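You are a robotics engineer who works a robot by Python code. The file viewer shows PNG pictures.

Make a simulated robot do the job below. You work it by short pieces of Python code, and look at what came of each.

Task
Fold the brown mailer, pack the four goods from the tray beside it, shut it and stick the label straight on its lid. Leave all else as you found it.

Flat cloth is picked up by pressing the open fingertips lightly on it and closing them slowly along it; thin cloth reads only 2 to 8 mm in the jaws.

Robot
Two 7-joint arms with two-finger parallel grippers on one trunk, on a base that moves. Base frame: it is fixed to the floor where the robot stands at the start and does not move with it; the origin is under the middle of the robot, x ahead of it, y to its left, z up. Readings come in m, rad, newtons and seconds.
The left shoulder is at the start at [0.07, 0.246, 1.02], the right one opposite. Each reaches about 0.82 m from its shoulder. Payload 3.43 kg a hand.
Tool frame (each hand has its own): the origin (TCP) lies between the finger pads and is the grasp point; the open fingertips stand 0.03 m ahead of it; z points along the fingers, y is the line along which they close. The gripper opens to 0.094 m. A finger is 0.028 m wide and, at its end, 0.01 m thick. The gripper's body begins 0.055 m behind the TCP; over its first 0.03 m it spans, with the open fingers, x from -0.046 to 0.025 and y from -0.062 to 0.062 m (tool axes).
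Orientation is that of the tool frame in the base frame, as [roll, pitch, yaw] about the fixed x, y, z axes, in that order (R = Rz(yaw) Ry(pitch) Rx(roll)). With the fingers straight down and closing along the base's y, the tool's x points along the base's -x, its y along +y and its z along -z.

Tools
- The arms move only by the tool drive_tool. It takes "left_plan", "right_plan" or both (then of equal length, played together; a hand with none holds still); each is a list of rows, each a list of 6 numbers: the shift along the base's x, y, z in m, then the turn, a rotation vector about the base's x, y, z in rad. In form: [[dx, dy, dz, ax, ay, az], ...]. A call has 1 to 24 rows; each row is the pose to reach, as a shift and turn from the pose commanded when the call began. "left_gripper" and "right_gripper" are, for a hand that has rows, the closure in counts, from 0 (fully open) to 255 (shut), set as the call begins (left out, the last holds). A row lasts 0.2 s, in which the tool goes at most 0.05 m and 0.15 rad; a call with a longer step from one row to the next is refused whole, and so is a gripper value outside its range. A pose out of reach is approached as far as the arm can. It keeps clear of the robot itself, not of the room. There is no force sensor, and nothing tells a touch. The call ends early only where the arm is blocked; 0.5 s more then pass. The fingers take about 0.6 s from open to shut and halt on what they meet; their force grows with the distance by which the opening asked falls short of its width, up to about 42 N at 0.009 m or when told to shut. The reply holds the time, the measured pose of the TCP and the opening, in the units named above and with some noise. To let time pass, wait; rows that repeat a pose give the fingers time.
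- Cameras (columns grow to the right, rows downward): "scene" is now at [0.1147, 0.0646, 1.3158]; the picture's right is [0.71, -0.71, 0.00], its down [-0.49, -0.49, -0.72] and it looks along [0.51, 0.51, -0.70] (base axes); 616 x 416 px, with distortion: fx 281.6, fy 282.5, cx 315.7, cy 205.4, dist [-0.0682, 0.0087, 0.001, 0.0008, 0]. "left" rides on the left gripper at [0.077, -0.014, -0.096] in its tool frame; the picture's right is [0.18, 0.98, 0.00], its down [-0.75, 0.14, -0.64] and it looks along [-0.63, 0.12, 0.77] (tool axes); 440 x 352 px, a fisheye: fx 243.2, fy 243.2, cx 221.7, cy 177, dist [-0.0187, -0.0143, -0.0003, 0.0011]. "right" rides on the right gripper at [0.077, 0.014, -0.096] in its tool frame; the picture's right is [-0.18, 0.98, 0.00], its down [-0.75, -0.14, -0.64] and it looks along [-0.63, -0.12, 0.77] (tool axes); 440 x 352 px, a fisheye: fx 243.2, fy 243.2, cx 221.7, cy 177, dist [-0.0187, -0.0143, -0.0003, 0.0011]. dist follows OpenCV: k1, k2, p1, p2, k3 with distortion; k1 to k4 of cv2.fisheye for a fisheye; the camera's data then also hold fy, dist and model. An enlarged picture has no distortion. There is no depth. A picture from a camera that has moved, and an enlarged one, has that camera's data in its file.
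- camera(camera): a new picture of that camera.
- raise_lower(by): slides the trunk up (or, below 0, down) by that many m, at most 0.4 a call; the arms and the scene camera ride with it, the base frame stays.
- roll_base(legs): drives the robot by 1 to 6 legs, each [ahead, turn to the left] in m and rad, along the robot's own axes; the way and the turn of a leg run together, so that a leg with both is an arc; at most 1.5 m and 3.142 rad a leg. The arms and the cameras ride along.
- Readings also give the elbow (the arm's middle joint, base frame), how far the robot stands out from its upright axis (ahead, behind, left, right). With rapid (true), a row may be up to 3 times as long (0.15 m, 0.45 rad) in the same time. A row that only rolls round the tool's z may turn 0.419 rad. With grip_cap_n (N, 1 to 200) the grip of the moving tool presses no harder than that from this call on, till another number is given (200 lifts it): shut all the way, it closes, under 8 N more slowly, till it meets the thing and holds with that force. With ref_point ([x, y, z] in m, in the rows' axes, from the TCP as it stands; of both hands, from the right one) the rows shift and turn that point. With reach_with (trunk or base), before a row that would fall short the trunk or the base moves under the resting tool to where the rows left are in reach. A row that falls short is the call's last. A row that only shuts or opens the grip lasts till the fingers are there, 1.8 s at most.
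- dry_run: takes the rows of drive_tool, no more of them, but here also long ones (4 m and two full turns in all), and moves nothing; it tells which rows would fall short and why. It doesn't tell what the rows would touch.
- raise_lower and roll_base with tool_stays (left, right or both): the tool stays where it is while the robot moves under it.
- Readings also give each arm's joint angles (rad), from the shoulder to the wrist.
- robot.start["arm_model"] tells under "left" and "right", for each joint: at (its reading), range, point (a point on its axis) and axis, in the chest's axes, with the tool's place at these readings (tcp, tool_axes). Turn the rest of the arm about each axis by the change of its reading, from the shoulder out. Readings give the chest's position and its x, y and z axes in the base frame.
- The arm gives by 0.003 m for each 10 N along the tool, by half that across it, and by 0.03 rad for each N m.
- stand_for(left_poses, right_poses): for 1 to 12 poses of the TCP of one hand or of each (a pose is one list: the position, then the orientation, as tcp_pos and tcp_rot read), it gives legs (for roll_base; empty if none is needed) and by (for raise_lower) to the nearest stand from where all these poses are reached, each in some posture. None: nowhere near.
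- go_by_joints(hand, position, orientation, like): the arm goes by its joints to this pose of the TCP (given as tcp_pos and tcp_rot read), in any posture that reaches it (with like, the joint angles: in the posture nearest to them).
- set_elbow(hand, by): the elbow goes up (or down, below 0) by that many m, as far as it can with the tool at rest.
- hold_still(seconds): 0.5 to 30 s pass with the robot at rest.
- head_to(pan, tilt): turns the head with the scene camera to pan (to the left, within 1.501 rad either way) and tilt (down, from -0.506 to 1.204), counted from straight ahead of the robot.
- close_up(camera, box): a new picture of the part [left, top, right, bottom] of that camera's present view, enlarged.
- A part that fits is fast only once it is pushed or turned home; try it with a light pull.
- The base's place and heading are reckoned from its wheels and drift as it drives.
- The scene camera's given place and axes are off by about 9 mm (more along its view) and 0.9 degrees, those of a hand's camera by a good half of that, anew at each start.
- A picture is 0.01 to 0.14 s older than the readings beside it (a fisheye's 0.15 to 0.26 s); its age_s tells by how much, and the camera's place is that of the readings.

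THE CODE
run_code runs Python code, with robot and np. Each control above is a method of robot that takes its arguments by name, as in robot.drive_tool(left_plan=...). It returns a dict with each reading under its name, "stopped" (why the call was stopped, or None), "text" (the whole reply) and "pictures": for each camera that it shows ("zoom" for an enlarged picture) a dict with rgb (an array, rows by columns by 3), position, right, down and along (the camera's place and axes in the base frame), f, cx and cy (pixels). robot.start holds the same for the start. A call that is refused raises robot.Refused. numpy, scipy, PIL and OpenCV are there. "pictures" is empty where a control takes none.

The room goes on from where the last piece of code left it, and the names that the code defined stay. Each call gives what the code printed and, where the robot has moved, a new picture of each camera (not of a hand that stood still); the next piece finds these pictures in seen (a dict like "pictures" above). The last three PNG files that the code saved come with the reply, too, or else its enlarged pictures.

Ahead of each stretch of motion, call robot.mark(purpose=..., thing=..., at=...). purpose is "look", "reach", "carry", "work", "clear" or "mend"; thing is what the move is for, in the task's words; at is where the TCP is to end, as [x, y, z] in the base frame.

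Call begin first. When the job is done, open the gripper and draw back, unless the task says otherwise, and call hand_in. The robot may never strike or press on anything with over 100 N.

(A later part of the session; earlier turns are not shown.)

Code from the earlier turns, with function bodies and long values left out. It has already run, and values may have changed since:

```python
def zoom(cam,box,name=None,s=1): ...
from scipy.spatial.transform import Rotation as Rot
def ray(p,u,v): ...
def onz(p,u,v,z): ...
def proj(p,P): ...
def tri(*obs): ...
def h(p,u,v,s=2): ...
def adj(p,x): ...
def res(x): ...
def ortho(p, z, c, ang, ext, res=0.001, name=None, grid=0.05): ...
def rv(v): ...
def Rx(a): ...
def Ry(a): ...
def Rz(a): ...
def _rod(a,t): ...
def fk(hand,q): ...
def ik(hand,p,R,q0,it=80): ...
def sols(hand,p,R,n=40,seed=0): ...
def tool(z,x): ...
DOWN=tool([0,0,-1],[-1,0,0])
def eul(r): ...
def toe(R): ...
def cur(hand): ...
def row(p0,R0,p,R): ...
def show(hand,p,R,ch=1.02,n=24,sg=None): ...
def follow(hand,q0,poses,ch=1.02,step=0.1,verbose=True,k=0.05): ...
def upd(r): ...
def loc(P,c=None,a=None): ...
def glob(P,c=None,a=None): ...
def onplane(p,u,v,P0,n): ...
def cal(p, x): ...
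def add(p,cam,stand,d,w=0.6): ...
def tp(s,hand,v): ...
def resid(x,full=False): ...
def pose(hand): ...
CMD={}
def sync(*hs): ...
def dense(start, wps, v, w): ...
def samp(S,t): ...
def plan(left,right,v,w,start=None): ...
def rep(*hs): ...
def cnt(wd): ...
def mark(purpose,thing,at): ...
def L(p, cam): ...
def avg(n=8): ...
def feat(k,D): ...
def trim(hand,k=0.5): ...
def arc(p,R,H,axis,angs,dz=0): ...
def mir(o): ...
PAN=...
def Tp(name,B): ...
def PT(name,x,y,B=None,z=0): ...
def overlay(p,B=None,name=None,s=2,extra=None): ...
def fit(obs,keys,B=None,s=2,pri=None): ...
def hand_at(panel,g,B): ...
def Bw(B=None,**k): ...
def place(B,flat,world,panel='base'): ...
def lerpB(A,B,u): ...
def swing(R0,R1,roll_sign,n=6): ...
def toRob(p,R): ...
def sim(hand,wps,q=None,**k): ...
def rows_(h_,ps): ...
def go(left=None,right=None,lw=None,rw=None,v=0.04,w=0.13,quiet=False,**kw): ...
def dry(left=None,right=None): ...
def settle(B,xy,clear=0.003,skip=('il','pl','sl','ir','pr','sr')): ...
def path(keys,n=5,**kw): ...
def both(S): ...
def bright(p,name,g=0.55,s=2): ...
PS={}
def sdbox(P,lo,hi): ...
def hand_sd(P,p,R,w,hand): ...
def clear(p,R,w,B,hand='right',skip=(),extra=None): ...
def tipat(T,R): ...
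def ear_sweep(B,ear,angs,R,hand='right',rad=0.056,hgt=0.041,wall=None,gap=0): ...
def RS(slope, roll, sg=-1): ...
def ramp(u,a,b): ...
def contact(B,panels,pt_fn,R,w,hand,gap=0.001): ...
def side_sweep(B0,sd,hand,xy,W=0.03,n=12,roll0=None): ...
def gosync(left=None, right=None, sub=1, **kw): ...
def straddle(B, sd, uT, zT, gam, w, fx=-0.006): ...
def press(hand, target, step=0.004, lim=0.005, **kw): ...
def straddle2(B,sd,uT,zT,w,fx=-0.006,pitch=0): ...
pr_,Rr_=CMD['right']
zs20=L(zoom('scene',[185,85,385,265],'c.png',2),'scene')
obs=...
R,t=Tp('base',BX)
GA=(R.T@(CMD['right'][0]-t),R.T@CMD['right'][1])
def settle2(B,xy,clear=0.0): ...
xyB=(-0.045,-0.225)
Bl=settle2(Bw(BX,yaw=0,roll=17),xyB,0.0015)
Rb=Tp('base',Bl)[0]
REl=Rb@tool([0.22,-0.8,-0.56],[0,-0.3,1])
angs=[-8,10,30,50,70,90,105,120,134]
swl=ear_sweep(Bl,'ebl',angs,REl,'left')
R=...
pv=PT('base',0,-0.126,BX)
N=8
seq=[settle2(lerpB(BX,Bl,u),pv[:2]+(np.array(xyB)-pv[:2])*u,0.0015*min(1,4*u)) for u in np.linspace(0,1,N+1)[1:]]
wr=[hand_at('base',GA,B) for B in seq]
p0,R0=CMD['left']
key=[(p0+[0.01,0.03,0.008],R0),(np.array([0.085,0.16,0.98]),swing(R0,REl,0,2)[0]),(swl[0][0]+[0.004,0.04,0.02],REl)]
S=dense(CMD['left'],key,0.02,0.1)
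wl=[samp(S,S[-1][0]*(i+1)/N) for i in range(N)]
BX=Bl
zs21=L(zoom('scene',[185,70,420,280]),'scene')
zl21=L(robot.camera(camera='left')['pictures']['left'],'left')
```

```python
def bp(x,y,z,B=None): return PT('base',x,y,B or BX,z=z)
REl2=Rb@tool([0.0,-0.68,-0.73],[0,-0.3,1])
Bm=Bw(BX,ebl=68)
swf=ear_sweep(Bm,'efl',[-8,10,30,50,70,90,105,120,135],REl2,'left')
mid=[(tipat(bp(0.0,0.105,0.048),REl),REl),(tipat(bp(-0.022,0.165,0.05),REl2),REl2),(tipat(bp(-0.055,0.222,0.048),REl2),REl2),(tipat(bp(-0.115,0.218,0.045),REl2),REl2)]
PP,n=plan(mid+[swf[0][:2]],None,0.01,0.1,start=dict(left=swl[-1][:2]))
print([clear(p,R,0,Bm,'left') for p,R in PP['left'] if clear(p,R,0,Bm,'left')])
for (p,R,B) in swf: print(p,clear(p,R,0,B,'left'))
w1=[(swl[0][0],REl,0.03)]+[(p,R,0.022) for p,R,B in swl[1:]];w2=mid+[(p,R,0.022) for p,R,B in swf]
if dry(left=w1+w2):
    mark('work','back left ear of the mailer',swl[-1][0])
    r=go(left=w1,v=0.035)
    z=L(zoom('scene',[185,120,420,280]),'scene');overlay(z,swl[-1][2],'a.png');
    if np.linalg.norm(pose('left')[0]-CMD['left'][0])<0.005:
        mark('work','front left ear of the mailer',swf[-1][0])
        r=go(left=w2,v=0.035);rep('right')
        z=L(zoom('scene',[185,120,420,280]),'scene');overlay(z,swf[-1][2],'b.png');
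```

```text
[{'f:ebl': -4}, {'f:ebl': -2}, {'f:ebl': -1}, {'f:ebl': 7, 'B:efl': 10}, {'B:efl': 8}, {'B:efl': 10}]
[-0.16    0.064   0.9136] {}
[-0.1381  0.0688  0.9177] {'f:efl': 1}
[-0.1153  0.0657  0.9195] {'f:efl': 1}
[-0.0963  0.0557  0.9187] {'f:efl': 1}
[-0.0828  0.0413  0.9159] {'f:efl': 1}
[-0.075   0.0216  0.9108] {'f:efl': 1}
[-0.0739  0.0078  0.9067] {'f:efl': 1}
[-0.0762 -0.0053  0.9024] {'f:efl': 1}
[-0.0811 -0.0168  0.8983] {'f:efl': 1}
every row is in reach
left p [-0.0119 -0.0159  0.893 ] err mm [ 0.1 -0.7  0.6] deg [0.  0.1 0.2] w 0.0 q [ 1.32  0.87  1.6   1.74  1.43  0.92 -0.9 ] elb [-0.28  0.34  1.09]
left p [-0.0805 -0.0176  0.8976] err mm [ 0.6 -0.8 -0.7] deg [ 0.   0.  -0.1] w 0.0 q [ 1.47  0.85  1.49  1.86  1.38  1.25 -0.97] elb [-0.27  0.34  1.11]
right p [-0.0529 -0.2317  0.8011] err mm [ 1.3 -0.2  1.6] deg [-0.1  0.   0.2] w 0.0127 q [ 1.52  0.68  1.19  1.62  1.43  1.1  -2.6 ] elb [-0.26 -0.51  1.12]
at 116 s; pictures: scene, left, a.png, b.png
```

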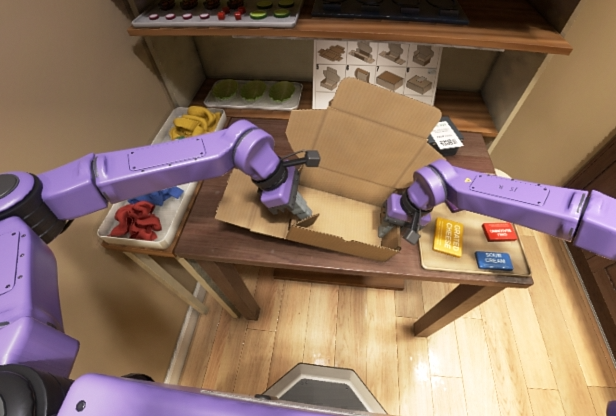

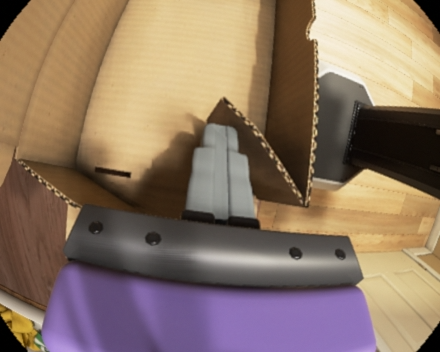

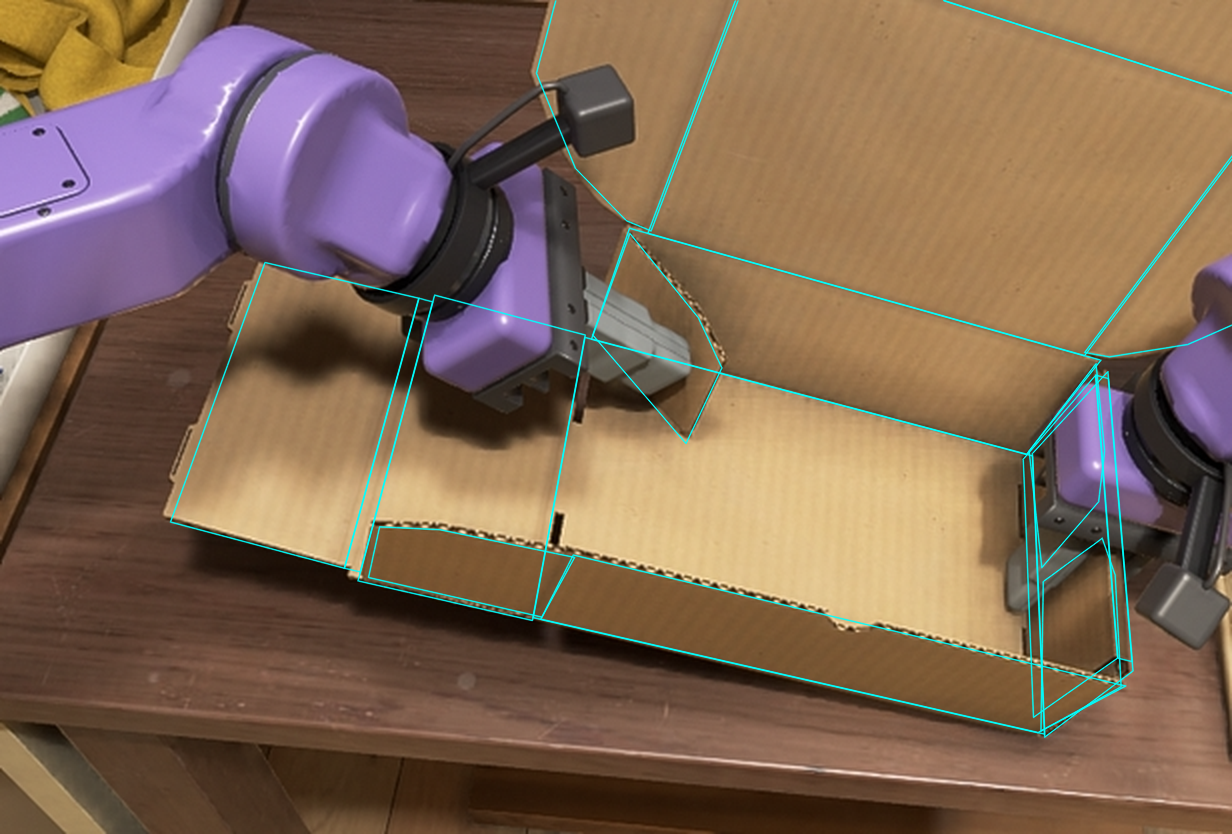

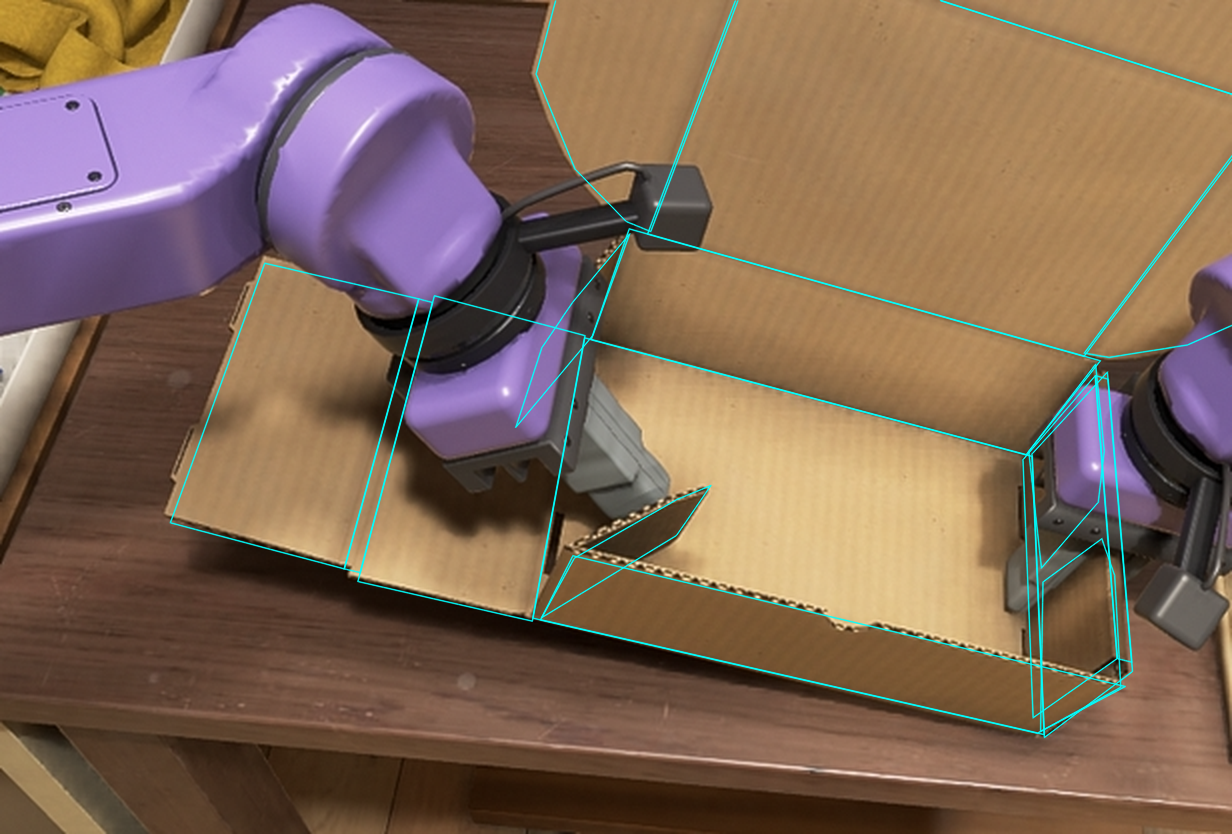

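```python
BX=Bw(BX,ebl=68,efl=68)
def side_sweep2(B0,xy,W=0.03,n=12):
    sg=1;sd='l';out=[]
    for u in np.linspace(0,1,n+1):
        al=-3+90*u;th=2*u
        B=Bw(B0,roll=B0['roll']*(1-ramp(u,0.08,0.75)),sl=al,pl=th,il=th)
        B=settle2(B,xy,0.0015*(1-ramp(u,0.5,0.75))-0.0012*ramp(u,0.75,0.85))
        R=RS(18+42*ramp(u,0.1,0.9),90*ramp(u,0.35,1),sg)
        lead=np.array([0,-sg*(W/2+0.005),0.03])
        fx=0.008-0.018*ramp(u,0.35,1)
        fn=lambda off: PT('sl',fx,sg*0.213,B,z=-off)-R@lead
        out.append((contact(B,['sl','pl','il'],fn,R,W,'left'),R,B))
    return out
SL=side_sweep2(BX,xyB)
for p,R,B in SL: print(round(B['sl']),round(B['roll']),p,clear(p,R,0.03,B,'left'))
R0l=SL[0][1];pin_=SL[0][0]+[0,0,-0.008];pout=pin_-0.088*R0l[:,2]
p0,R0=CMD['left'];Rs=swing(R0,R0l,0,4)
app=[(tipat(bp(-0.025,0.125,0.065),R0),R0),(tipat(bp(-0.015,0.21,0.06),Rs[0]),Rs[0]),(tipat(bp(-0.01,0.3,0.035),Rs[2]),Rs[2]),(pout+[0,0.004,0.016],R0l),(pout,R0l)]
PP,n=plan(app,None,0.015,0.1);print([clear(p,R,0.02,BX,'left') for p,R in PP['left']])
sim('left',app+[(pin_,R0l)]+[s_[:2] for s_ in SL[2::2]]);print(pout)
dry(left=app+[(pin_,R0l)]+[s_[:2] for s_ in SL[1:]],right=[CMD['right']]*6+[hand_at('base',GA,s_[2]) for s_ in SL[1:]])
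```

```text
-3 17 [-0.057   0.1338  0.8477] {'f:pl': 6, 'B:il': 11, 'f:il': 1}
4 17 [-0.057   0.1309  0.8641] {'f:pl': 4, 'B:il': 14, 'f:il': 1}
12 15 [-0.057   0.1304  0.8655] {'f:pl': 4, 'B:il': 14, 'f:il': 1}
20 13 [-0.057   0.1288  0.8664] {'f:pl': 5, 'B:il': 15, 'f:il': 1}
27 11 [-0.057   0.1259  0.8669] {'f:pl': 5, 'f:il': 1}
34 8 [-0.0586  0.1241  0.8639] {'f:pl': 5, 'f:il': 1}
42 6 [-0.0599  0.1212  0.8607] {'f:pl': 5, 'f:il': 1}
49 4 [-0.0604  0.1158  0.8582] {'f:pl': 5, 'f:il': 1}
57 2 [-0.0602  0.113   0.8529] {'f:pl': 6, 'f:il': 1}
64 0 [-0.0594  0.1034  0.8508] {'f:pl': 5, 'f:il': 1}
72 0 [-0.0582  0.0937  0.8565] {'f:pl': 5, 'f:il': 1}
80 0 [-0.0567  0.0794  0.8622] {'f:pl': 5, 'f:il': 1}
87 0 [-0.055   0.0664  0.8642] {'f:pl': 4, 'f:il': 1}
[{'f:efl': -5}, {'f:efl': -3}, {'f:efl': -4}, {'f:efl': -5}, {'f:efl': 2}, {}, {}, {}, {}, {}, {}, {}, {}, {}, {}, {}, {}, {}, {}, {}, {}]
   [ 1.53  0.91  1.5   1.85  1.43  1.32 -1.06] [ 0.27  0.46 -0.01] err 0.000 jump 0.04
   [ 1.48  1.16  1.56  1.79  1.71  1.31 -1.44] [ 0.21  0.5  -0.01] err 0.000 jump 0.08
   [ 1.3   1.28  1.6   1.49  2.18  1.49 -2.11] [ 0.18  0.52 -0.03] err 0.000 jump 0.11
   [ 1.12  1.19  1.59  1.25  2.36  1.64 -2.45] [ 0.19  0.5  -0.06] err 0.000 jump 0.12
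   [ 1.09  1.16  1.6   1.22  2.36  1.63 -2.48] [ 0.2   0.5  -0.07] err 0.000 jump 0.04
   [ 0.97  1.08  1.69  1.36  2.4   1.36 -2.33] [ 0.21  0.49 -0.09] err 0.000 jump 0.06
   [ 1.01  1.13  1.72  1.46  2.33  1.31 -2.19] [ 0.2   0.5  -0.08] err 0.000 jump 0.07
   [ 1.08  1.16  1.7   1.54  2.17  1.24 -2.01] [ 0.2   0.5  -0.06] err 0.000 jump 0.09
   [ 1.12  1.16  1.69  1.62  1.99  1.19 -2.19] [ 0.2   0.5  -0.06] err 0.000 jump 0.05
   [ 1.18  1.14  1.64  1.67  1.8   1.17 -2.4 ] [ 0.21  0.5  -0.05] err 0.000 jump 0.05
   [ 1.28  1.08  1.58  1.73  1.59  1.2  -2.59] [ 0.23  0.49 -0.05] err 0.000 jump 0.04
   [ 1.36  1.01  1.53  1.75  1.52  1.21 -2.87] [ 0.24  0.48 -0.04] err 0.000 jump 0.06
[-0.057   0.2175  0.8669]
every row is in reach
at 116 s; pictures: scene
```

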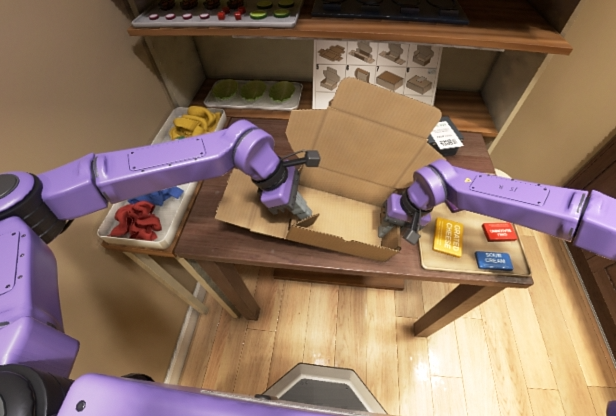

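```python
mark('reach','left side of the mailer',pout)
r=go(left=app)
zs22=L(zoom('scene',[130,120,420,290]),'scene');overlay(zs22,BX,'a.png');
zl22=L(robot.camera(camera='left')['pictures']['left'],'left');overlay(zl22,BX,'b.png');
```

```text
left p [-0.0575  0.2198  0.8666] err mm [-0.5  2.4 -0.3] deg [ 0.  -0.2 -0.2] w 0.0 q [ 1.06  1.16  1.64  1.21  2.34  1.65 -2.48] elb [-0.36  0.39  1.07]
at 118 s; pictures: scene, left, a.png, b.png
```

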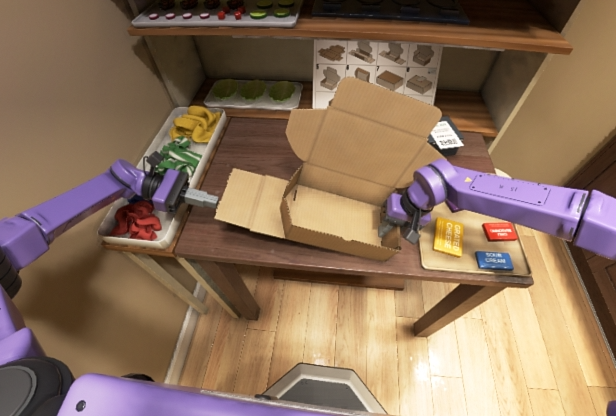

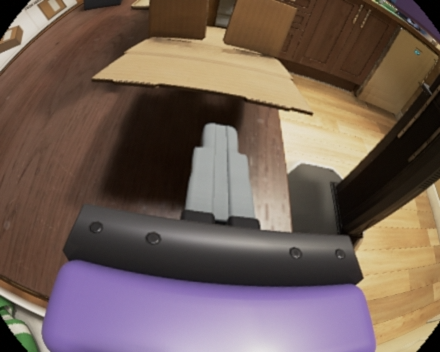

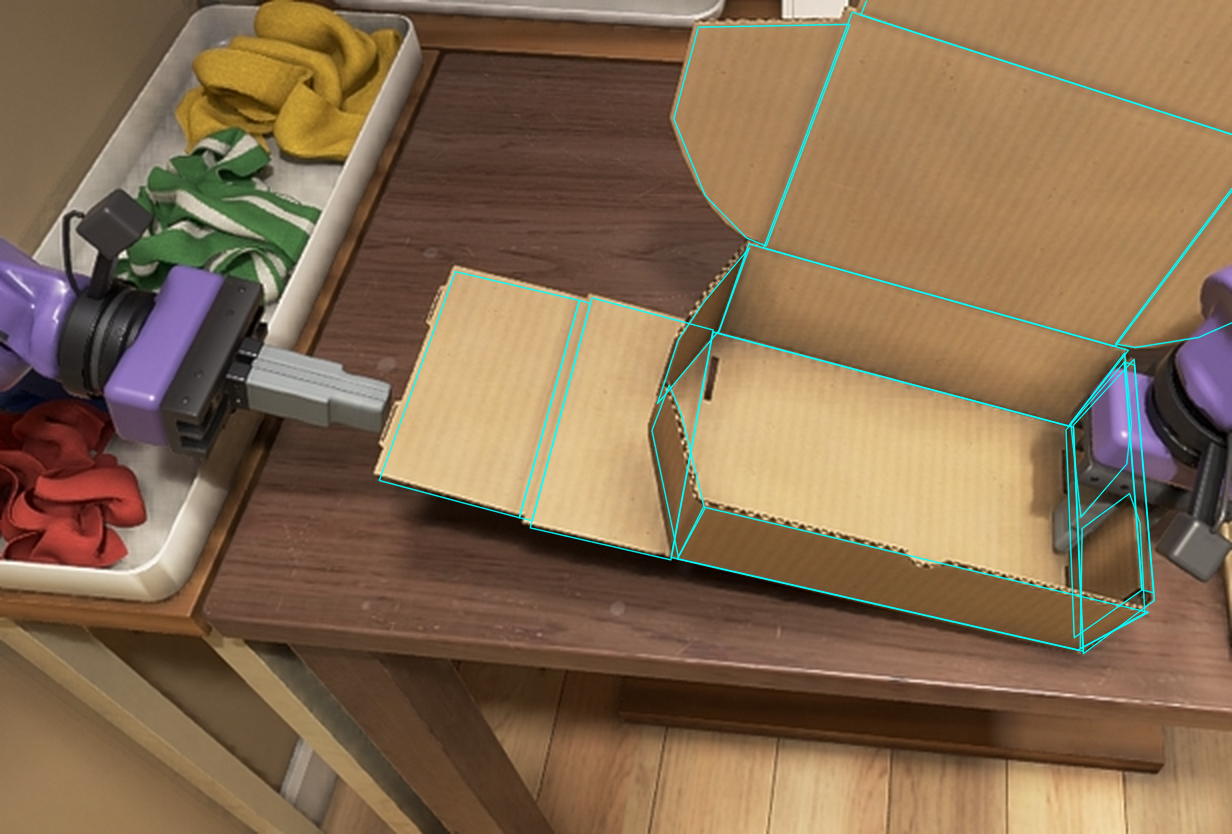

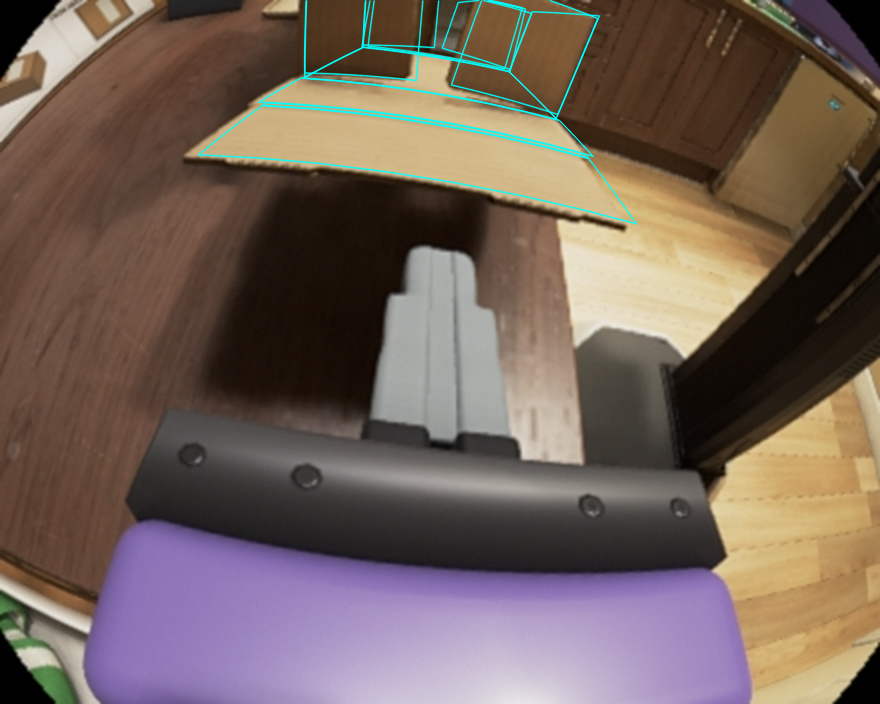

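```python
mark('reach','left side of the mailer',pin_)
r=go(left=[(pin_+[0,0,0.005],R0l)],lw=0.03,v=0.03,quiet=True)
mark('work','left side of the mailer',SL[-1][0])
gosync(left=[s_[:2] for s_ in SL[1:8]],right=[hand_at('base',GA,s_[2]) for s_ in SL[1:8]],sub=2)
z=L(zoom('scene',[200,130,420,280]),'scene');overlay(z,SL[7][2],'a.png');
rerr=np.degrees(Rot.from_matrix(pose('right')[1]@CMD['right'][1].T).magnitude())
if rerr<1.5:
    gosync(left=[s_[:2] for s_ in SL[8:]],right=[hand_at('base',GA,s_[2]) for s_ in SL[8:]],sub=2)
    BX=Bw(SL[-1][2],ebl=90,efl=90)
    zs23=L(zoom('scene',[230,140,420,270]),'scene');overlay(zs23,BX,'b.png');
    zl23=L(robot.camera(camera='left')['pictures']['left'],'left');overlay(zl23,BX,'c.png');
```

```text
left p [-0.0561  0.1279  0.8578] err mm [ 4.3 12.1 -0.4] deg [1.  0.3 1.6] w 0.029 q [ 1.25  1.17  1.55  1.64  1.94  1.15 -2.29] elb [-0.35  0.39  1.09]
right p [-0.0517 -0.2291  0.8019] err mm [ 2.6 -5.8  2.4] deg [ 3.  -0.5  0.8] w 0.0141 q [ 1.6   0.59  1.12  1.61  1.32  1.2  -2.51] elb [-0.24 -0.5   1.13]
at 123 s; pictures: scene, right, left, a.png
```

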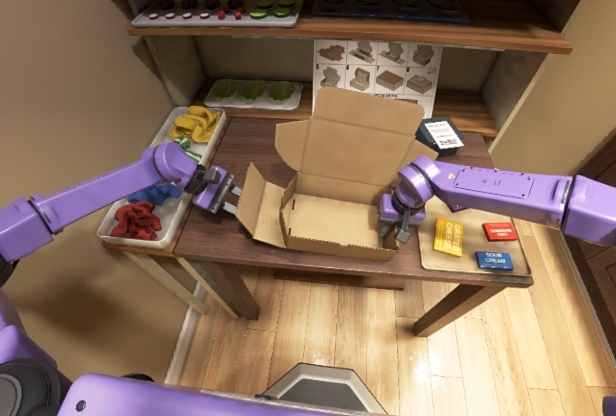

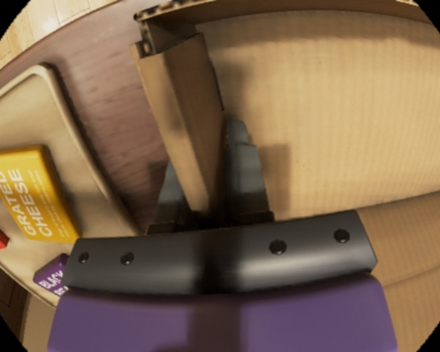

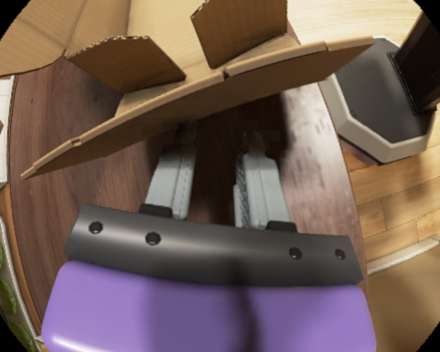

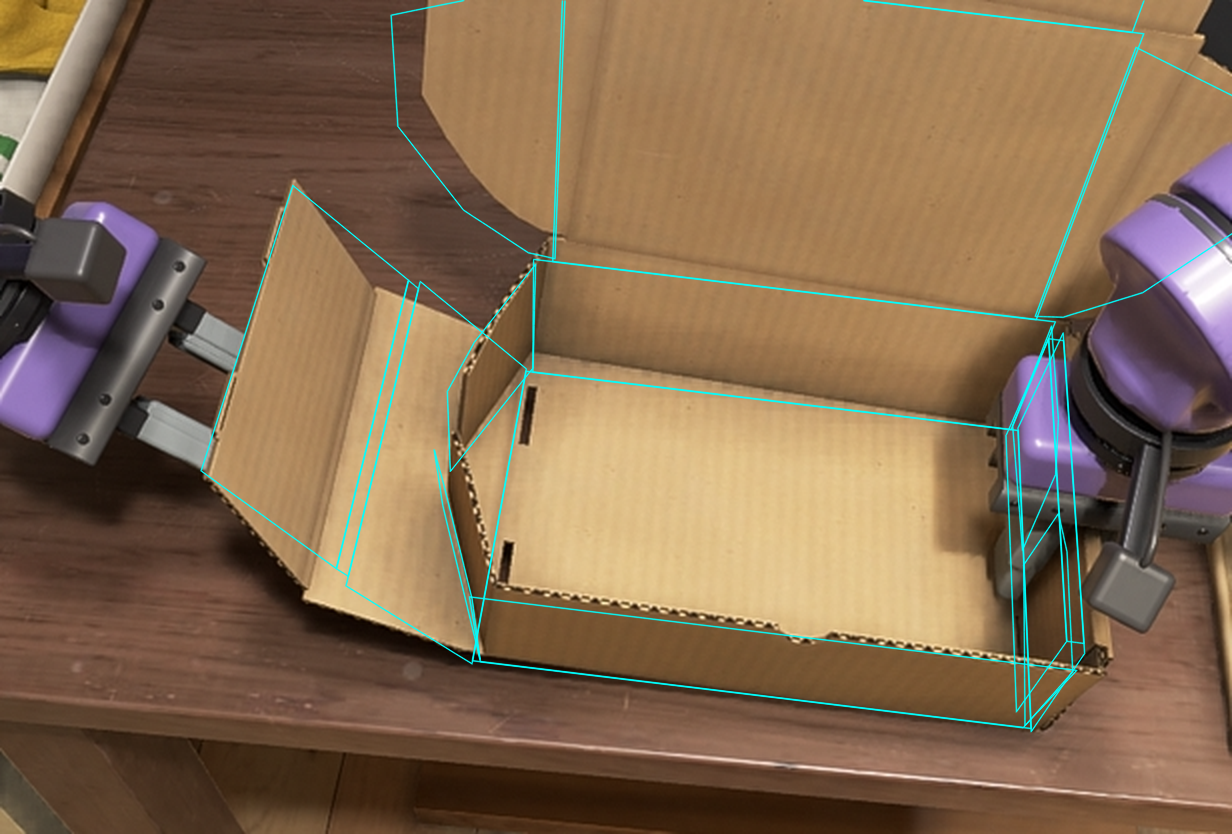

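```python
back=SL[6::-1]
mark('mend','left side of the mailer',pout)
gosync(left=[s_[:2] for s_ in back]+[((pin_+pout)/2+[0,0,0.008],R0l),(pout+[0,0,0.012],R0l)],right=[hand_at('base',GA,s_[2]) for s_ in back]+[hand_at('base',GA,SL[0][2])]*2,sub=1)
BX=Bw(SL[0][2],sl=8,pl=15,il=5)
zs22=L(zoom('scene',[150,120,420,290]),'scene');overlay(zs22,BX,'a.png');
zl22=L(robot.camera(camera='left')['pictures']['left'],'left');overlay(zl22,BX,'b.png');
```

```text
Traceback (most recent call last):
  File "code82", line 4, in <module>
    gosync(left=[s_[:2] for s_ in back]+[((pin_+pout)/2+[0,0,0.008],R0l),(pout+[0,0,0.012],R0l)],right=[hand_at('base',GA,s_[2]) for s_ in back]+[hand_at('base',GA,SL[0][2])]*2,sub=1)
    ~~~~~~^^^^^^^^^^^^^^^^^^^^^^^^^^^^^^^^^^^^^^^^^^^^^^^^^^^^^^^^^^^^^^^^^^^^^^^^^^^^^^^^^^^^^^^^^^^^^^^^^^^^^^^^^^^^^^^^^^^^^^^^^^^^^^^^^^^^^^^^^^^^^^^^^^^^^^^^^^^^^^^^^^^^^^^^^^^^^
  File "code52", line 18, in gosync
    r=upd(robot.drive_tool(**b))
          ~~~~~~~~~~~~~~~~^^^^^
Refused: row 1 steps farther than a row can; nothing moved
at 123 s; pictures: scene
```

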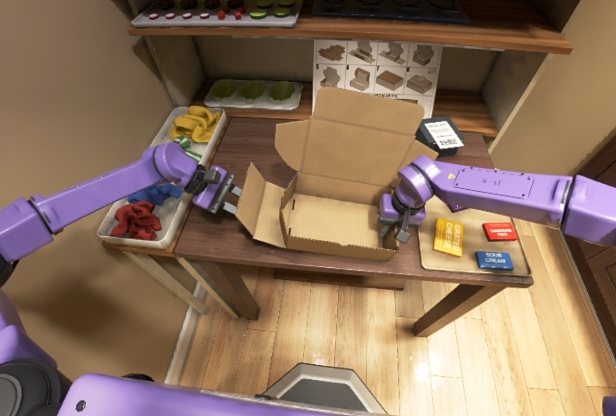

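```python
import inspect
print(BX); print(Bl)
print(PAN)
rep()
```

```text
{'x': np.float64(-0.045), 'y': np.float64(-0.10450560074865752), 'z': np.float64(0.8000388347950648), 'yaw': 0, 'pitch': 0, 'roll': 17, 'front': np.float64(83.50435690433781), 'back': np.float64(84.13458960193105), 'lid': np.float64(-0.1345482799311621), 'tuck': np.float64(0.0), 'ebl': 68, 'efl': 68, 'dl': np.float64(0.9279468259048176), 'sl': 0, 'pl': np.float64(0.0), 'il': np.float64(0.0), 'ebr': 90, 'efr': 90, 'dr': np.float64(2.0375475642423315), 'sr': 89.5, 'pr': 90, 'ir': 90}
{'x': np.float64(-0.045), 'y': np.float64(-0.10450560074865752), 'z': np.float64(0.8000388347950648), 'yaw': 0, 'pitch': 0, 'roll': 17, 'front': np.float64(83.50435690433781), 'back': np.float64(84.13458960193105), 'lid': np.float64(-0.1345482799311621), 'tuck': np.float64(0.0), 'ebl': 0, 'efl': 0, 'dl': np.float64(0.9279468259048176), 'sl': 0, 'pl': np.float64(0.0), 'il': np.float64(0.0), 'ebr': 90, 'efr': 90, 'dr': np.float64(2.0375475642423315), 'sr': 89.5, 'pr': 90, 'ir': 90}
{'base': (None, None, None, [(-0.081, -0.125), (0.081, -0.125), (0.081, 0.125), (-0.081, 0.125)]), 'front': ('base', (-0.081, 0), (0, 1, 0), [(-0.081, -0.1215), (-0.158, -0.1225), (-0.158, 0.1225), (-0.081, 0.1215)]), 'back': ('base', (0.081, 0), (0, -1, 0), [(0.081, -0.1215), (0.159, -0.1225), (0.159, 0.1225), (0.081, 0.1215)]), 'lid': ('back', (0.159, 0), (0, -1, 0), [(0.159, -0.1135), (0.3175, -0.1135), (0.3175, 0.1135), (0.159, 0.1135)]), 'tuck': ('lid', (0.3175, 0), (0, -1, 0), [(0.3175, -0.109), (0.375, -0.109), (0.389, -0.094), (0.389, 0.094), (0.375, 0.109), (0.3175, 0.109)]), 'ebl': ('back', (0, 0.1215), (1, 0, 0), [(0.084, 0.1215), (0.084, 0.199), (0.141, 0.199), (0.152, 0.176), (0.156, 0.1215)]), 'efl': ('front', (0, 0.1215), (1, 0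, 0), [(-0.084, 0.1215), (-0.084, 0.199), (-0.141, 0.199), (-0.152, 0.176), (-0.156, 0.1215)]), 'dl': ('lid', (0, 0.1125), (1, 0, 0), [(0.161, 0.1125), (0.163, 0.125), (0.185, 0.155), (0.229, 0.1827), (0.2855, 0.1827), (0.311, 0.1125)]), 'sl': ('base', (0, 0.125), (1, 0, 0), [(-0.0825, 0.125), (-0.0825, 0.203), (0.0825, 0.203), (0.0825, 0.125)]), 'pl': ('sl', (0, 0.203), (1, 0, 0), [(-0.078, 0.203), (-0.078, 0.21), (0.078, 0.21), (0.078, 0.203)]), 'il': ('pl', (0, 0.21), (1, 0, 0), [(-0.078, 0.21), (-0.075, 0.2854), (0.075, 0.2854), (0.078, 0.21)]), 'ebr': ('back', (0, -0.1215), (-1, 0, 0), [(0.084, -0.1215), (0.084, -0.199), (0.141, -0.199), (0.152, -0.176), (0.156, -0.1215)]), 'efr': ('front', (0, -0.1215), (-1, 0, 0), [(-0.084, -0.1215), (-0.084, -0.199), (-0.141, -0.199), (-0.152, -0.176), (-0.156, -0.1215)]), 'dr': ('lid', (0, -0.1125), (-1, 0, 0), [(0.161, -0.1125), (0.163, -0.125), (0.185, -0.155), (0.229, -0.1827), (0.2855, -0.1827), (0.311, -0.1125)]), 'sr': ('base', (0, -0.125), (-1, 0, 0), [(-0.0825, -0.125), (-0.0825, -0.203), (0.0825, -0.203), (0.0825, -0.125)]), 'pr': ('sr', (0, -0.203), (-1, 0, 0), [(-0.078, -0.203), (-0.078, -0.21), (0.078, -0.21), (0.078, -0.203)]), 'ir': ('pr', (0, -0.21), (-1, 0, 0), [(-0.078, -0.21), (-0.075, -0.2854), (0.075, -0.2854), (0.078, -0.21)])}
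left p [-0.0561  0.1279  0.8578] err mm [ 4.3 12.1 -0.4] deg [1.  0.3 1.6] w 0.029 q [ 1.25  1.17  1.55  1.64  1.94  1.15 -2.29] elb [-0.35  0.39  1.09]
right p [-0.0517 -0.2291  0.8019] err mm [ 2.6 -5.8  2.4] deg [ 3.  -0.5  0.8] w 0.0141 q [ 1.6   0.59  1.12  1.61  1.32  1.2  -2.51] elb [-0.24 -0.5   1.13]
at 123 s; pictures: none, as the robot has not moved
```

```python
p=zoom('scene',[150,60,480,330],'a.png',1)
print(p['rgb'].shape)
```

```text
(417, 616, 3)
at 123 s; pictures: a.png
```

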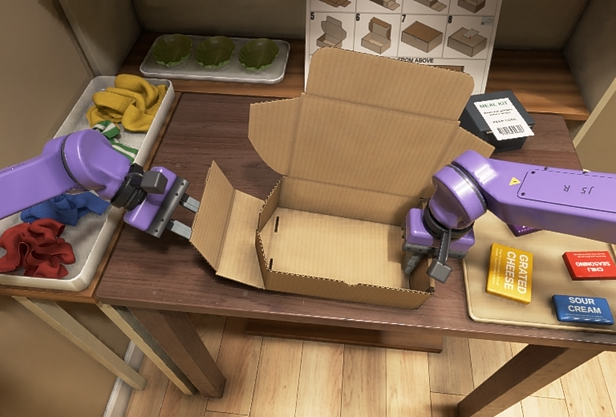

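```python
mark('mend','mailer left side wall',pout+[0,0,0.012])
gosync(left=[s_[:2] for s_ in SL[6::-1]]+[((pin_+pout)/2+[0,0,0.008],R0l),(pout+[0,0,0.012],R0l)], right=[hand_at('base',GA,s_[2]) for s_ in SL[6::-1]]+[hand_at('base',GA,SL[0][2])]*2, sub=2)
pz=zoom('scene',[190,150,400,300],'a.png',1.6)
```

```text
left p [-0.0593  0.2163  0.8779] err mm [-2.3 -1.2 -1. ] deg [ 0.3 -0.3  0. ] w 0.03 q [ 1.11  1.18  1.61  1.26  2.35  1.62 -2.44] elb [-0.36  0.4   1.08]
right p [-0.0536 -0.2308  0.7988] err mm [ 0.7  0.6 -0.7] deg [-0.  -0.2  0.2] w 0.0127 q [ 1.53  0.68  1.19  1.62  1.43  1.09 -2.6 ] elb [-0.26 -0.52  1.12]
at 127 s; pictures: scene, right, left, a.png
```

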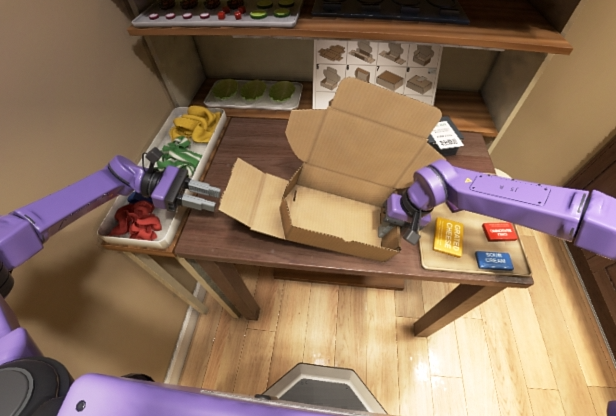

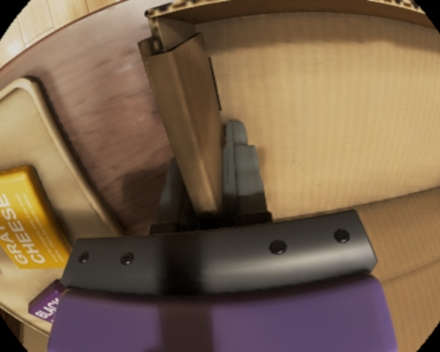

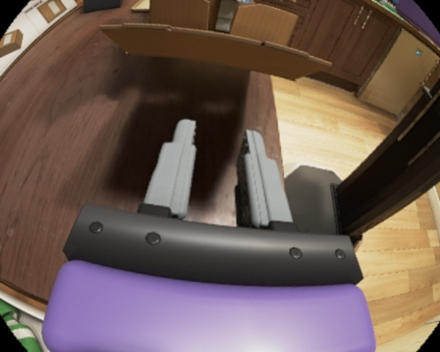

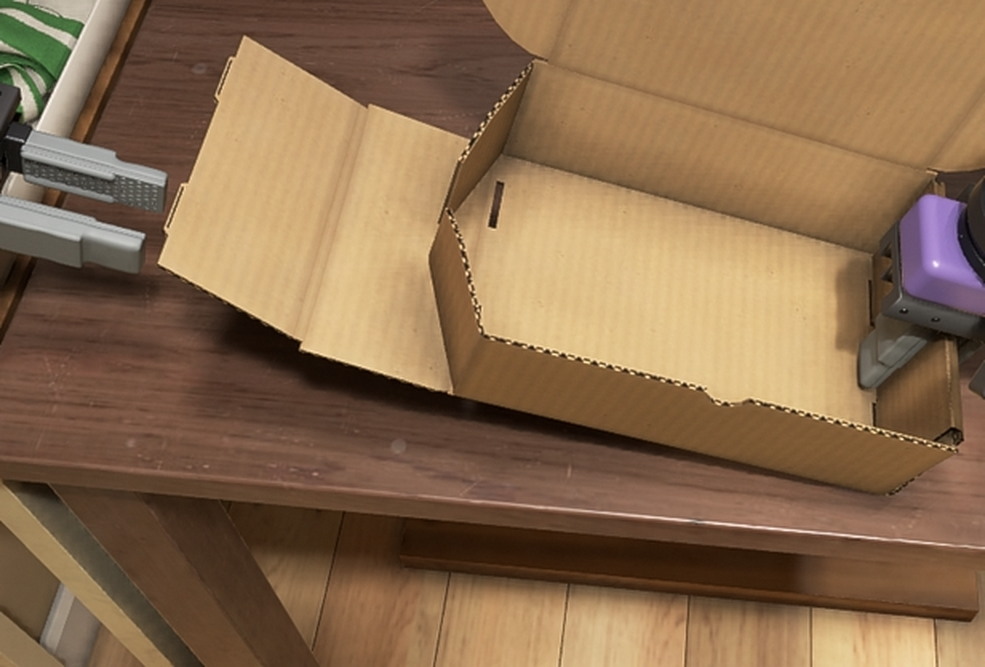

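```python
q=L(pz,'scene')
obs=[(q,'il',0.075,0.2854,245,37),(q,'il',-0.075,0.2854,160,263),(q,'sl',0.0825,0.203,370,104),(q,'sl',-0.0825,0.203,301,349),(q,'base',-0.081,0.125,452,393),
(q,'front',-0.158,0.1225,482,336),(q,'back',0.159,0.1225,533,61),(q,'back',0.081,0.1215,503,155),(q,'front',-0.158,-0.1225,958,448),(q,'efl',-0.141,0.199,447,210),(q,'efl',-0.084,0.199,431,259),(q,'ebl',0.141,0.199,456,165),(q,'back',0.159,-0.1135,935,171)]
B1=fit(obs,['x','y','z','yaw','roll','pitch','front','back','efl','ebl','sl','pl'],Bw(BX,il=8,pl=8),s=1.6)
im=overlay(q,B1,'b.png')
print(GA, REl, REl2, R0l, pin_, pout)
```

```text
{'x': -0.0485, 'y': -0.1041, 'z': 0.8044, 'yaw': -0.8, 'roll': 15.9, 'pitch': -0.2, 'front': 85.3, 'back': 85.9, 'efl': 68.3, 'ebl': 67.9, 'sl': 8.3, 'pl': 12.3} res [0.9 0.9 2.  1.4 1.5 0.7 0.4 0.9 1.7 1.2 0.2 0.4 3.1]
(array([-0.0093, -0.1216,  0.0366]), array([[-1.    ,  0.0098,  0.    ],
       [ 0.0098,  1.    ,  0.    ],
       [ 0.    ,  0.    , -1.    ]])) [[ 0.0707 -0.973   0.2198]
 [-0.776  -0.1921 -0.6007]
 [ 0.6267 -0.1281 -0.7687]] [[ 0.     -1.      0.    ]
 [-0.899   0.     -0.4379]
 [ 0.4379  0.     -0.899 ]] [[ 0.     -1.      0.    ]
 [-0.309  -0.     -0.9511]
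 [ 0.9511  0.     -0.309 ]] [-0.057   0.1338  0.8397] [-0.057   0.2175  0.8669]
at 127 s; pictures: b.png
```

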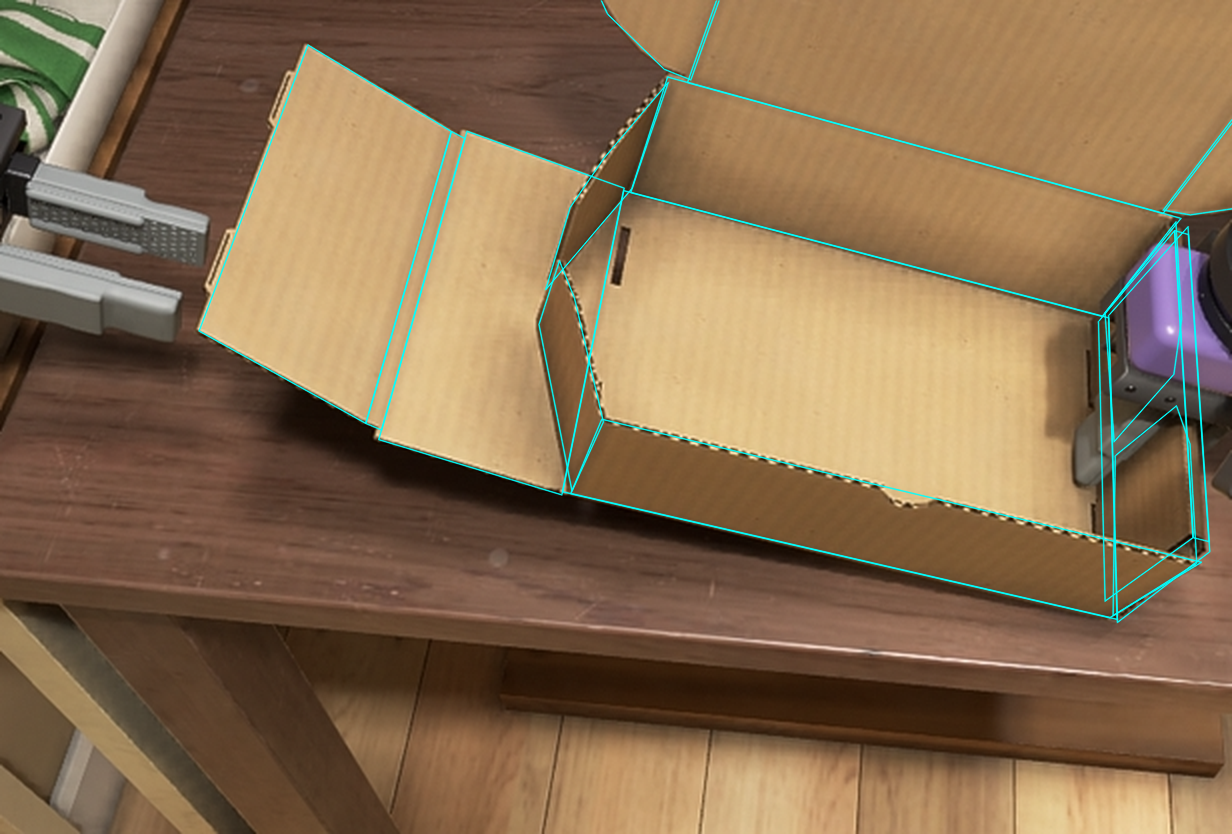

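```python
BX=Bw(B1,x=-0.0465,y=-0.1043,z=0.802,roll=16.4,yaw=-0.4,pitch=0)
def handpts(p,R,w,hand):
    sg=1 if hand=='right' else -1;P=[]
    def bx(a,b,n=5):
        g=[np.linspace(a[i],b[i],n) for i in range(3)];return np.array(np.meshgrid(*g)).reshape(3,-1).T
    P+=[bx([-.046,-.062,-.115],[.026,.062,-.055]),bx([-.042,-.042,-.17],[.042,.042,-.115])]
    for s_ in(1,-1): P.append(bx([-.014,s_*w/2,-.055],[.014,s_*(w/2+.013),.03],4))
    D=np.random.RandomState(0).randn(150,3);D/=np.linalg.norm(D,axis=1)[:,None]
    P+=[D*.065+[0,0,-.205],D*.026+[.088,sg*.016,-.11]]
    return np.vstack(P)@R.T+p
def hh(pl,Rl,wl,pr,Rr,wr):
    f,b=hand_sd(handpts(pr,Rr,wr,'right'),pl,Rl,wl,'left');return round(min(f.min(),b.min())*1000)
def ear_at(p,R,w,B,ear,hand='left'):
    for a in np.arange(178,40,-0.5):
        Rr_,t=Tp(ear,Bw(B,**{ear:a}));f,b=hand_sd(PS[ear]@Rr_.T+t,p,R,w,hand)
        if f.min()<0.001: return a+.5
    return None
for slope in (64,75,85):
    R=RS(slope,0,1);print('slope',slope)
    for yb,zb in((0.175,0.035),(0.15,0.028),(0.12,0.024),(0.09,0.02),(0.06,0.02),(0.05,0.02),(0.04,0.02)):
        p=tipat(bp(0,yb,zb),R)
        a,b=ear_at(p,R,0.094,BX,'efl'),ear_at(p,R,0.094,BX,'ebl')
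        print(yb,p,a,b,clear(p,R,0.094,BX,'left',skip=('efl','ebl')),hh(p,R,0.094,*CMD['right'],0.013))
```

```text
slope 64
0.175 [-0.0454  0.0668  0.9119] None None {} 230
0.15 [-0.0456  0.0448  0.8982] 65.5 64.5 {} 208
0.12 [-0.0457  0.0172  0.8859] 108.5 107.5 {} 180
0.09 [-0.0459 -0.0105  0.8736] 149.0 149.5 {'B:ebl': 10, 'B:efl': 10} 153
0.06 [-0.0461 -0.0392  0.8651] 160.5 160.5 {'B:ebl': -10, 'B:efl': -11} 126
0.05 [-0.0462 -0.0488  0.8623] 162.0 162.0 {'B:ebl': -16, 'B:efl': -16} 118
0.04 [-0.0463 -0.0584  0.8594] 164.5 165.0 {'B:ebl': -10, 'B:efl': -10} 109
slope 75
0.175 [-0.0454  0.0615  0.914 ] 41.5 None {} 210
0.15 [-0.0456  0.0395  0.9002] 66.0 65.0 {} 187
0.12 [-0.0457  0.0118  0.8879] 113.0 111.5 {} 158
0.09 [-0.0459 -0.0158  0.8756] 149.0 149.5 {'B:ebl': 11, 'B:efl': 11} 128
0.06 [-0.0461 -0.0446  0.8671] 161.5 161.5 {'B:ebl': -4, 'B:efl': -4} 99
0.05 [-0.0462 -0.0542  0.8643] 163.0 163.0 {'B:ebl': -3, 'B:efl': -2} 90
0.04 [-0.0463 -0.0638  0.8615] 164.5 165.0 {'B:ebl': 4, 'B:efl': 5} 80
slope 85
0.175 [-0.0454  0.0563  0.9149] 42.5 42.0 {} 182
0.15 [-0.0456  0.0343  0.9011] 67.0 66.0 {} 159
0.12 [-0.0457  0.0067  0.8888] 120.0 118.5 {} 130
0.09 [-0.0459 -0.021   0.8765] 149.0 149.5 {} 100
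0.06 [-0.0461 -0.0498  0.868 ] 161.5 161.5 {'B:ebl': 8, 'B:efl': 8} 71
0.05 [-0.0462 -0.0594  0.8652] 164.5 164.5 {'B:ebl': 11, 'B:efl': 12} 62
0.04 [-0.0463 -0.069   0.8624] 164.5 165.0 {} 53
at 127 s; pictures: none, as the robot has not moved
```

```python
RE=RS(80,0,1)
def chk(hand,wps,w,B,skip=(),n=6,start=None):
    S=dense(start or CMD[hand],wps,1,1e3)
    for (t0,p0,R0),(t1,p1,R1) in zip(S[:-1],S[1:]):
        o=Rot.from_matrix(R1@R0.T).as_rotvec();worst={}
        for u in np.linspace(0,1,n+1)[1:]:
            for k,v in clear(p0+(p1-p0)*u,rv(o*u)@R0,w,B,hand,skip).items(): worst[k]=min(v,worst.get(k,99))
        print(p1,worst)
print(PT('il',0,0.2854,BX))
W1=[(np.array([-0.055,0.205,0.935]),RS(30,0,1)),(np.array([-0.05,0.16,0.97]),RS(52,0,1)),(np.array([-0.047,0.095,0.95]),RS(72,0,1)),(tipat(bp(0,0.172,0.038),RE),RE)]
chk('left',W1,0.094,BX)
W2=[(tipat(bp(0,yb,zb),RE),RE) for yb,zb in((0.15,0.028),(0.12,0.024),(0.09,0.02),(0.05,0.02))]
sim('left',W1+W2)
dry(left=W1+W2)
```

```text
[-0.0448  0.1455  0.9273]
[-0.055  0.205  0.935] {}
[-0.05  0.16  0.97] {}
[-0.047  0.095  0.95 ] {'f:il': 7}
[-0.0454  0.0552  0.9166] {}
   [ 1.26  1.29  1.64  1.48  2.15  1.52 -2.11] [ 0.18  0.52 -0.03] err 0.000 jump 0.12
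   [ 1.5   1.23  1.61  1.69  1.72  1.5  -1.64] [ 0.19  0.51 -0.01] err 0.000 jump 0.13
   [ 1.63  1.01  1.48  1.77  1.37  1.55 -1.28] [0.25 0.47 0.01] err 0.000 jump 0.10
   [ 1.64  0.84  1.4   1.75  1.25  1.55 -1.13] [0.29 0.44 0.01] err 0.000 jump 0.06
   [ 1.61  0.79  1.39  1.73  1.24  1.51 -1.08] [0.3  0.43 0.  ] err 0.000 jump 0.03
   [ 1.59  0.71  1.38  1.7   1.23  1.47 -1.02] [ 0.31  0.41 -0.  ] err 0.000 jump 0.04
   [ 1.56  0.63  1.37  1.66  1.22  1.45 -0.96] [ 0.32  0.39 -0.01] err 0.000 jump 0.04
   [ 1.54  0.51  1.37  1.59  1.21  1.42 -0.9 ] [ 0.34  0.36 -0.01] err 0.000 jump 0.06
every row is in reach
at 127 s; pictures: scene
```

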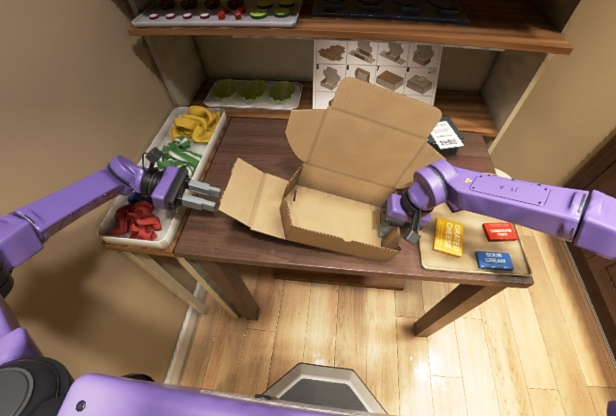

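```python
W1[1]=(np.array([-0.05,0.16,0.978]),RS(52,0,1));W1[2]=(np.array([-0.047,0.09,0.96]),RS(72,0,1))
mark('reach','mailer left ears',W1[-1][0])
go(left=W1,lw=0.094)
```

```text
left p [-0.0471  0.0539  0.9143] err mm [-1.7 -1.3 -2.3] deg [ 0.2 -0.1 -0.1] w 0.0942 q [ 1.59  0.84  1.45  1.74  1.2   1.58 -1.14] elb [-0.27  0.33  1.14]
at 130 s; pictures: scene, left
```

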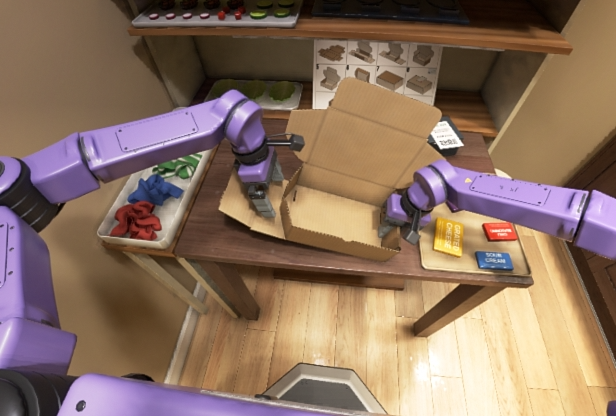

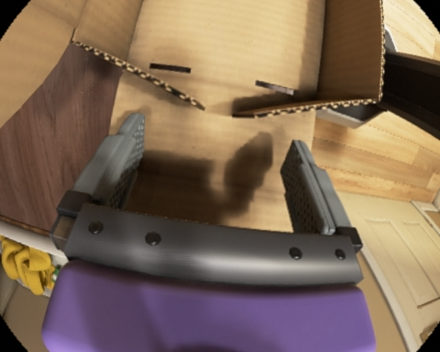

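```python
ql=L(seen['left'],'left');overlay(ql,BX,'a.png',s=2.5)
```

```text
at 130 s; pictures: a.png
```

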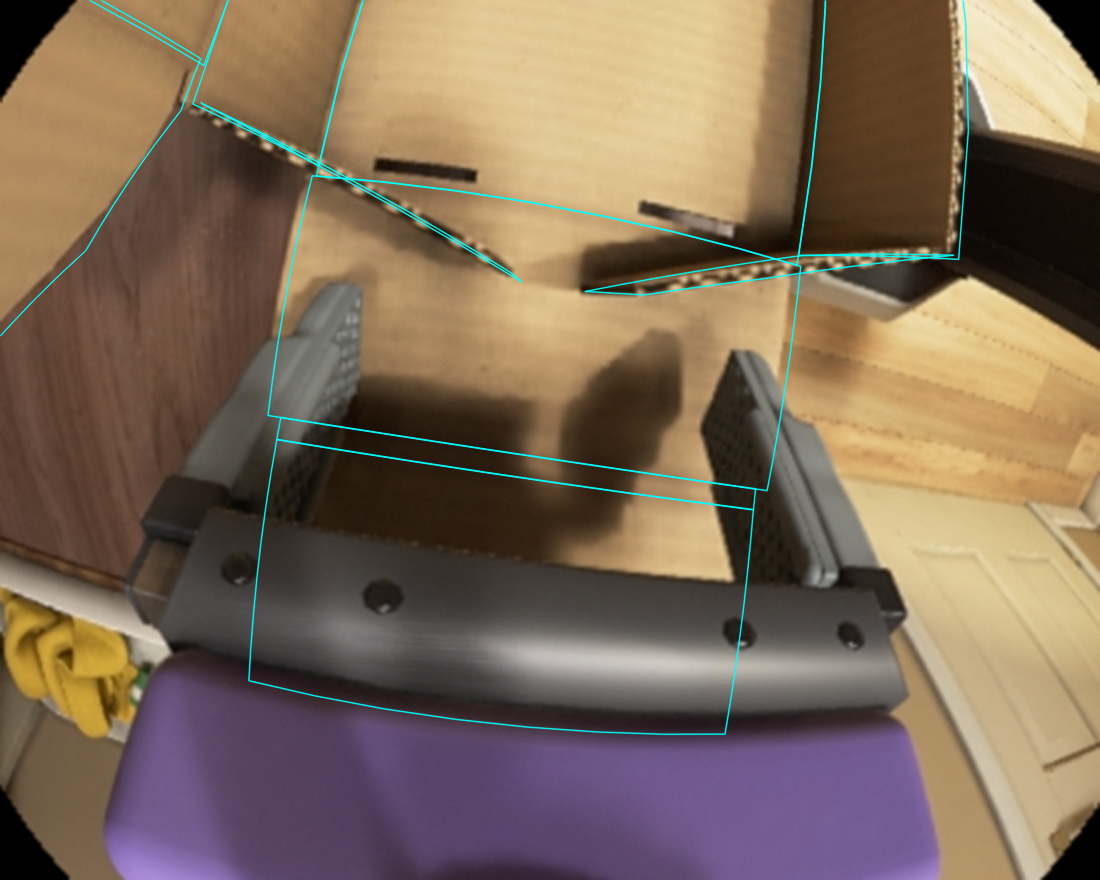

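```python
BX['x']+=0.001
W2=[(tipat(bp(0.0015,yb,zb),RE)+[0,0,0.002],RE,0.022) for yb,zb in((0.15,0.028),(0.12,0.024),(0.09,0.02),(0.052,0.02))]
mark('work','mailer left ears',W2[-1][0])
go(left=W2);rep('right')
```

```text
left p [-0.0419 -0.0557  0.8665] err mm [ 1.8 -0.8 -0.9] deg [0.3 0.  0. ] w 0.0941 q [ 1.48  0.52  1.45  1.58  1.14  1.5  -0.94] elb [-0.23  0.25  1.11]
right p [-0.0534 -0.2312  0.7986] err mm [ 0.8  0.3 -0.9] deg [-0.  -0.2  0.2] w 0.0127 q [ 1.53  0.69  1.19  1.62  1.43  1.09 -2.59] elb [-0.26 -0.52  1.12]
at 131 s; pictures: scene, left
```

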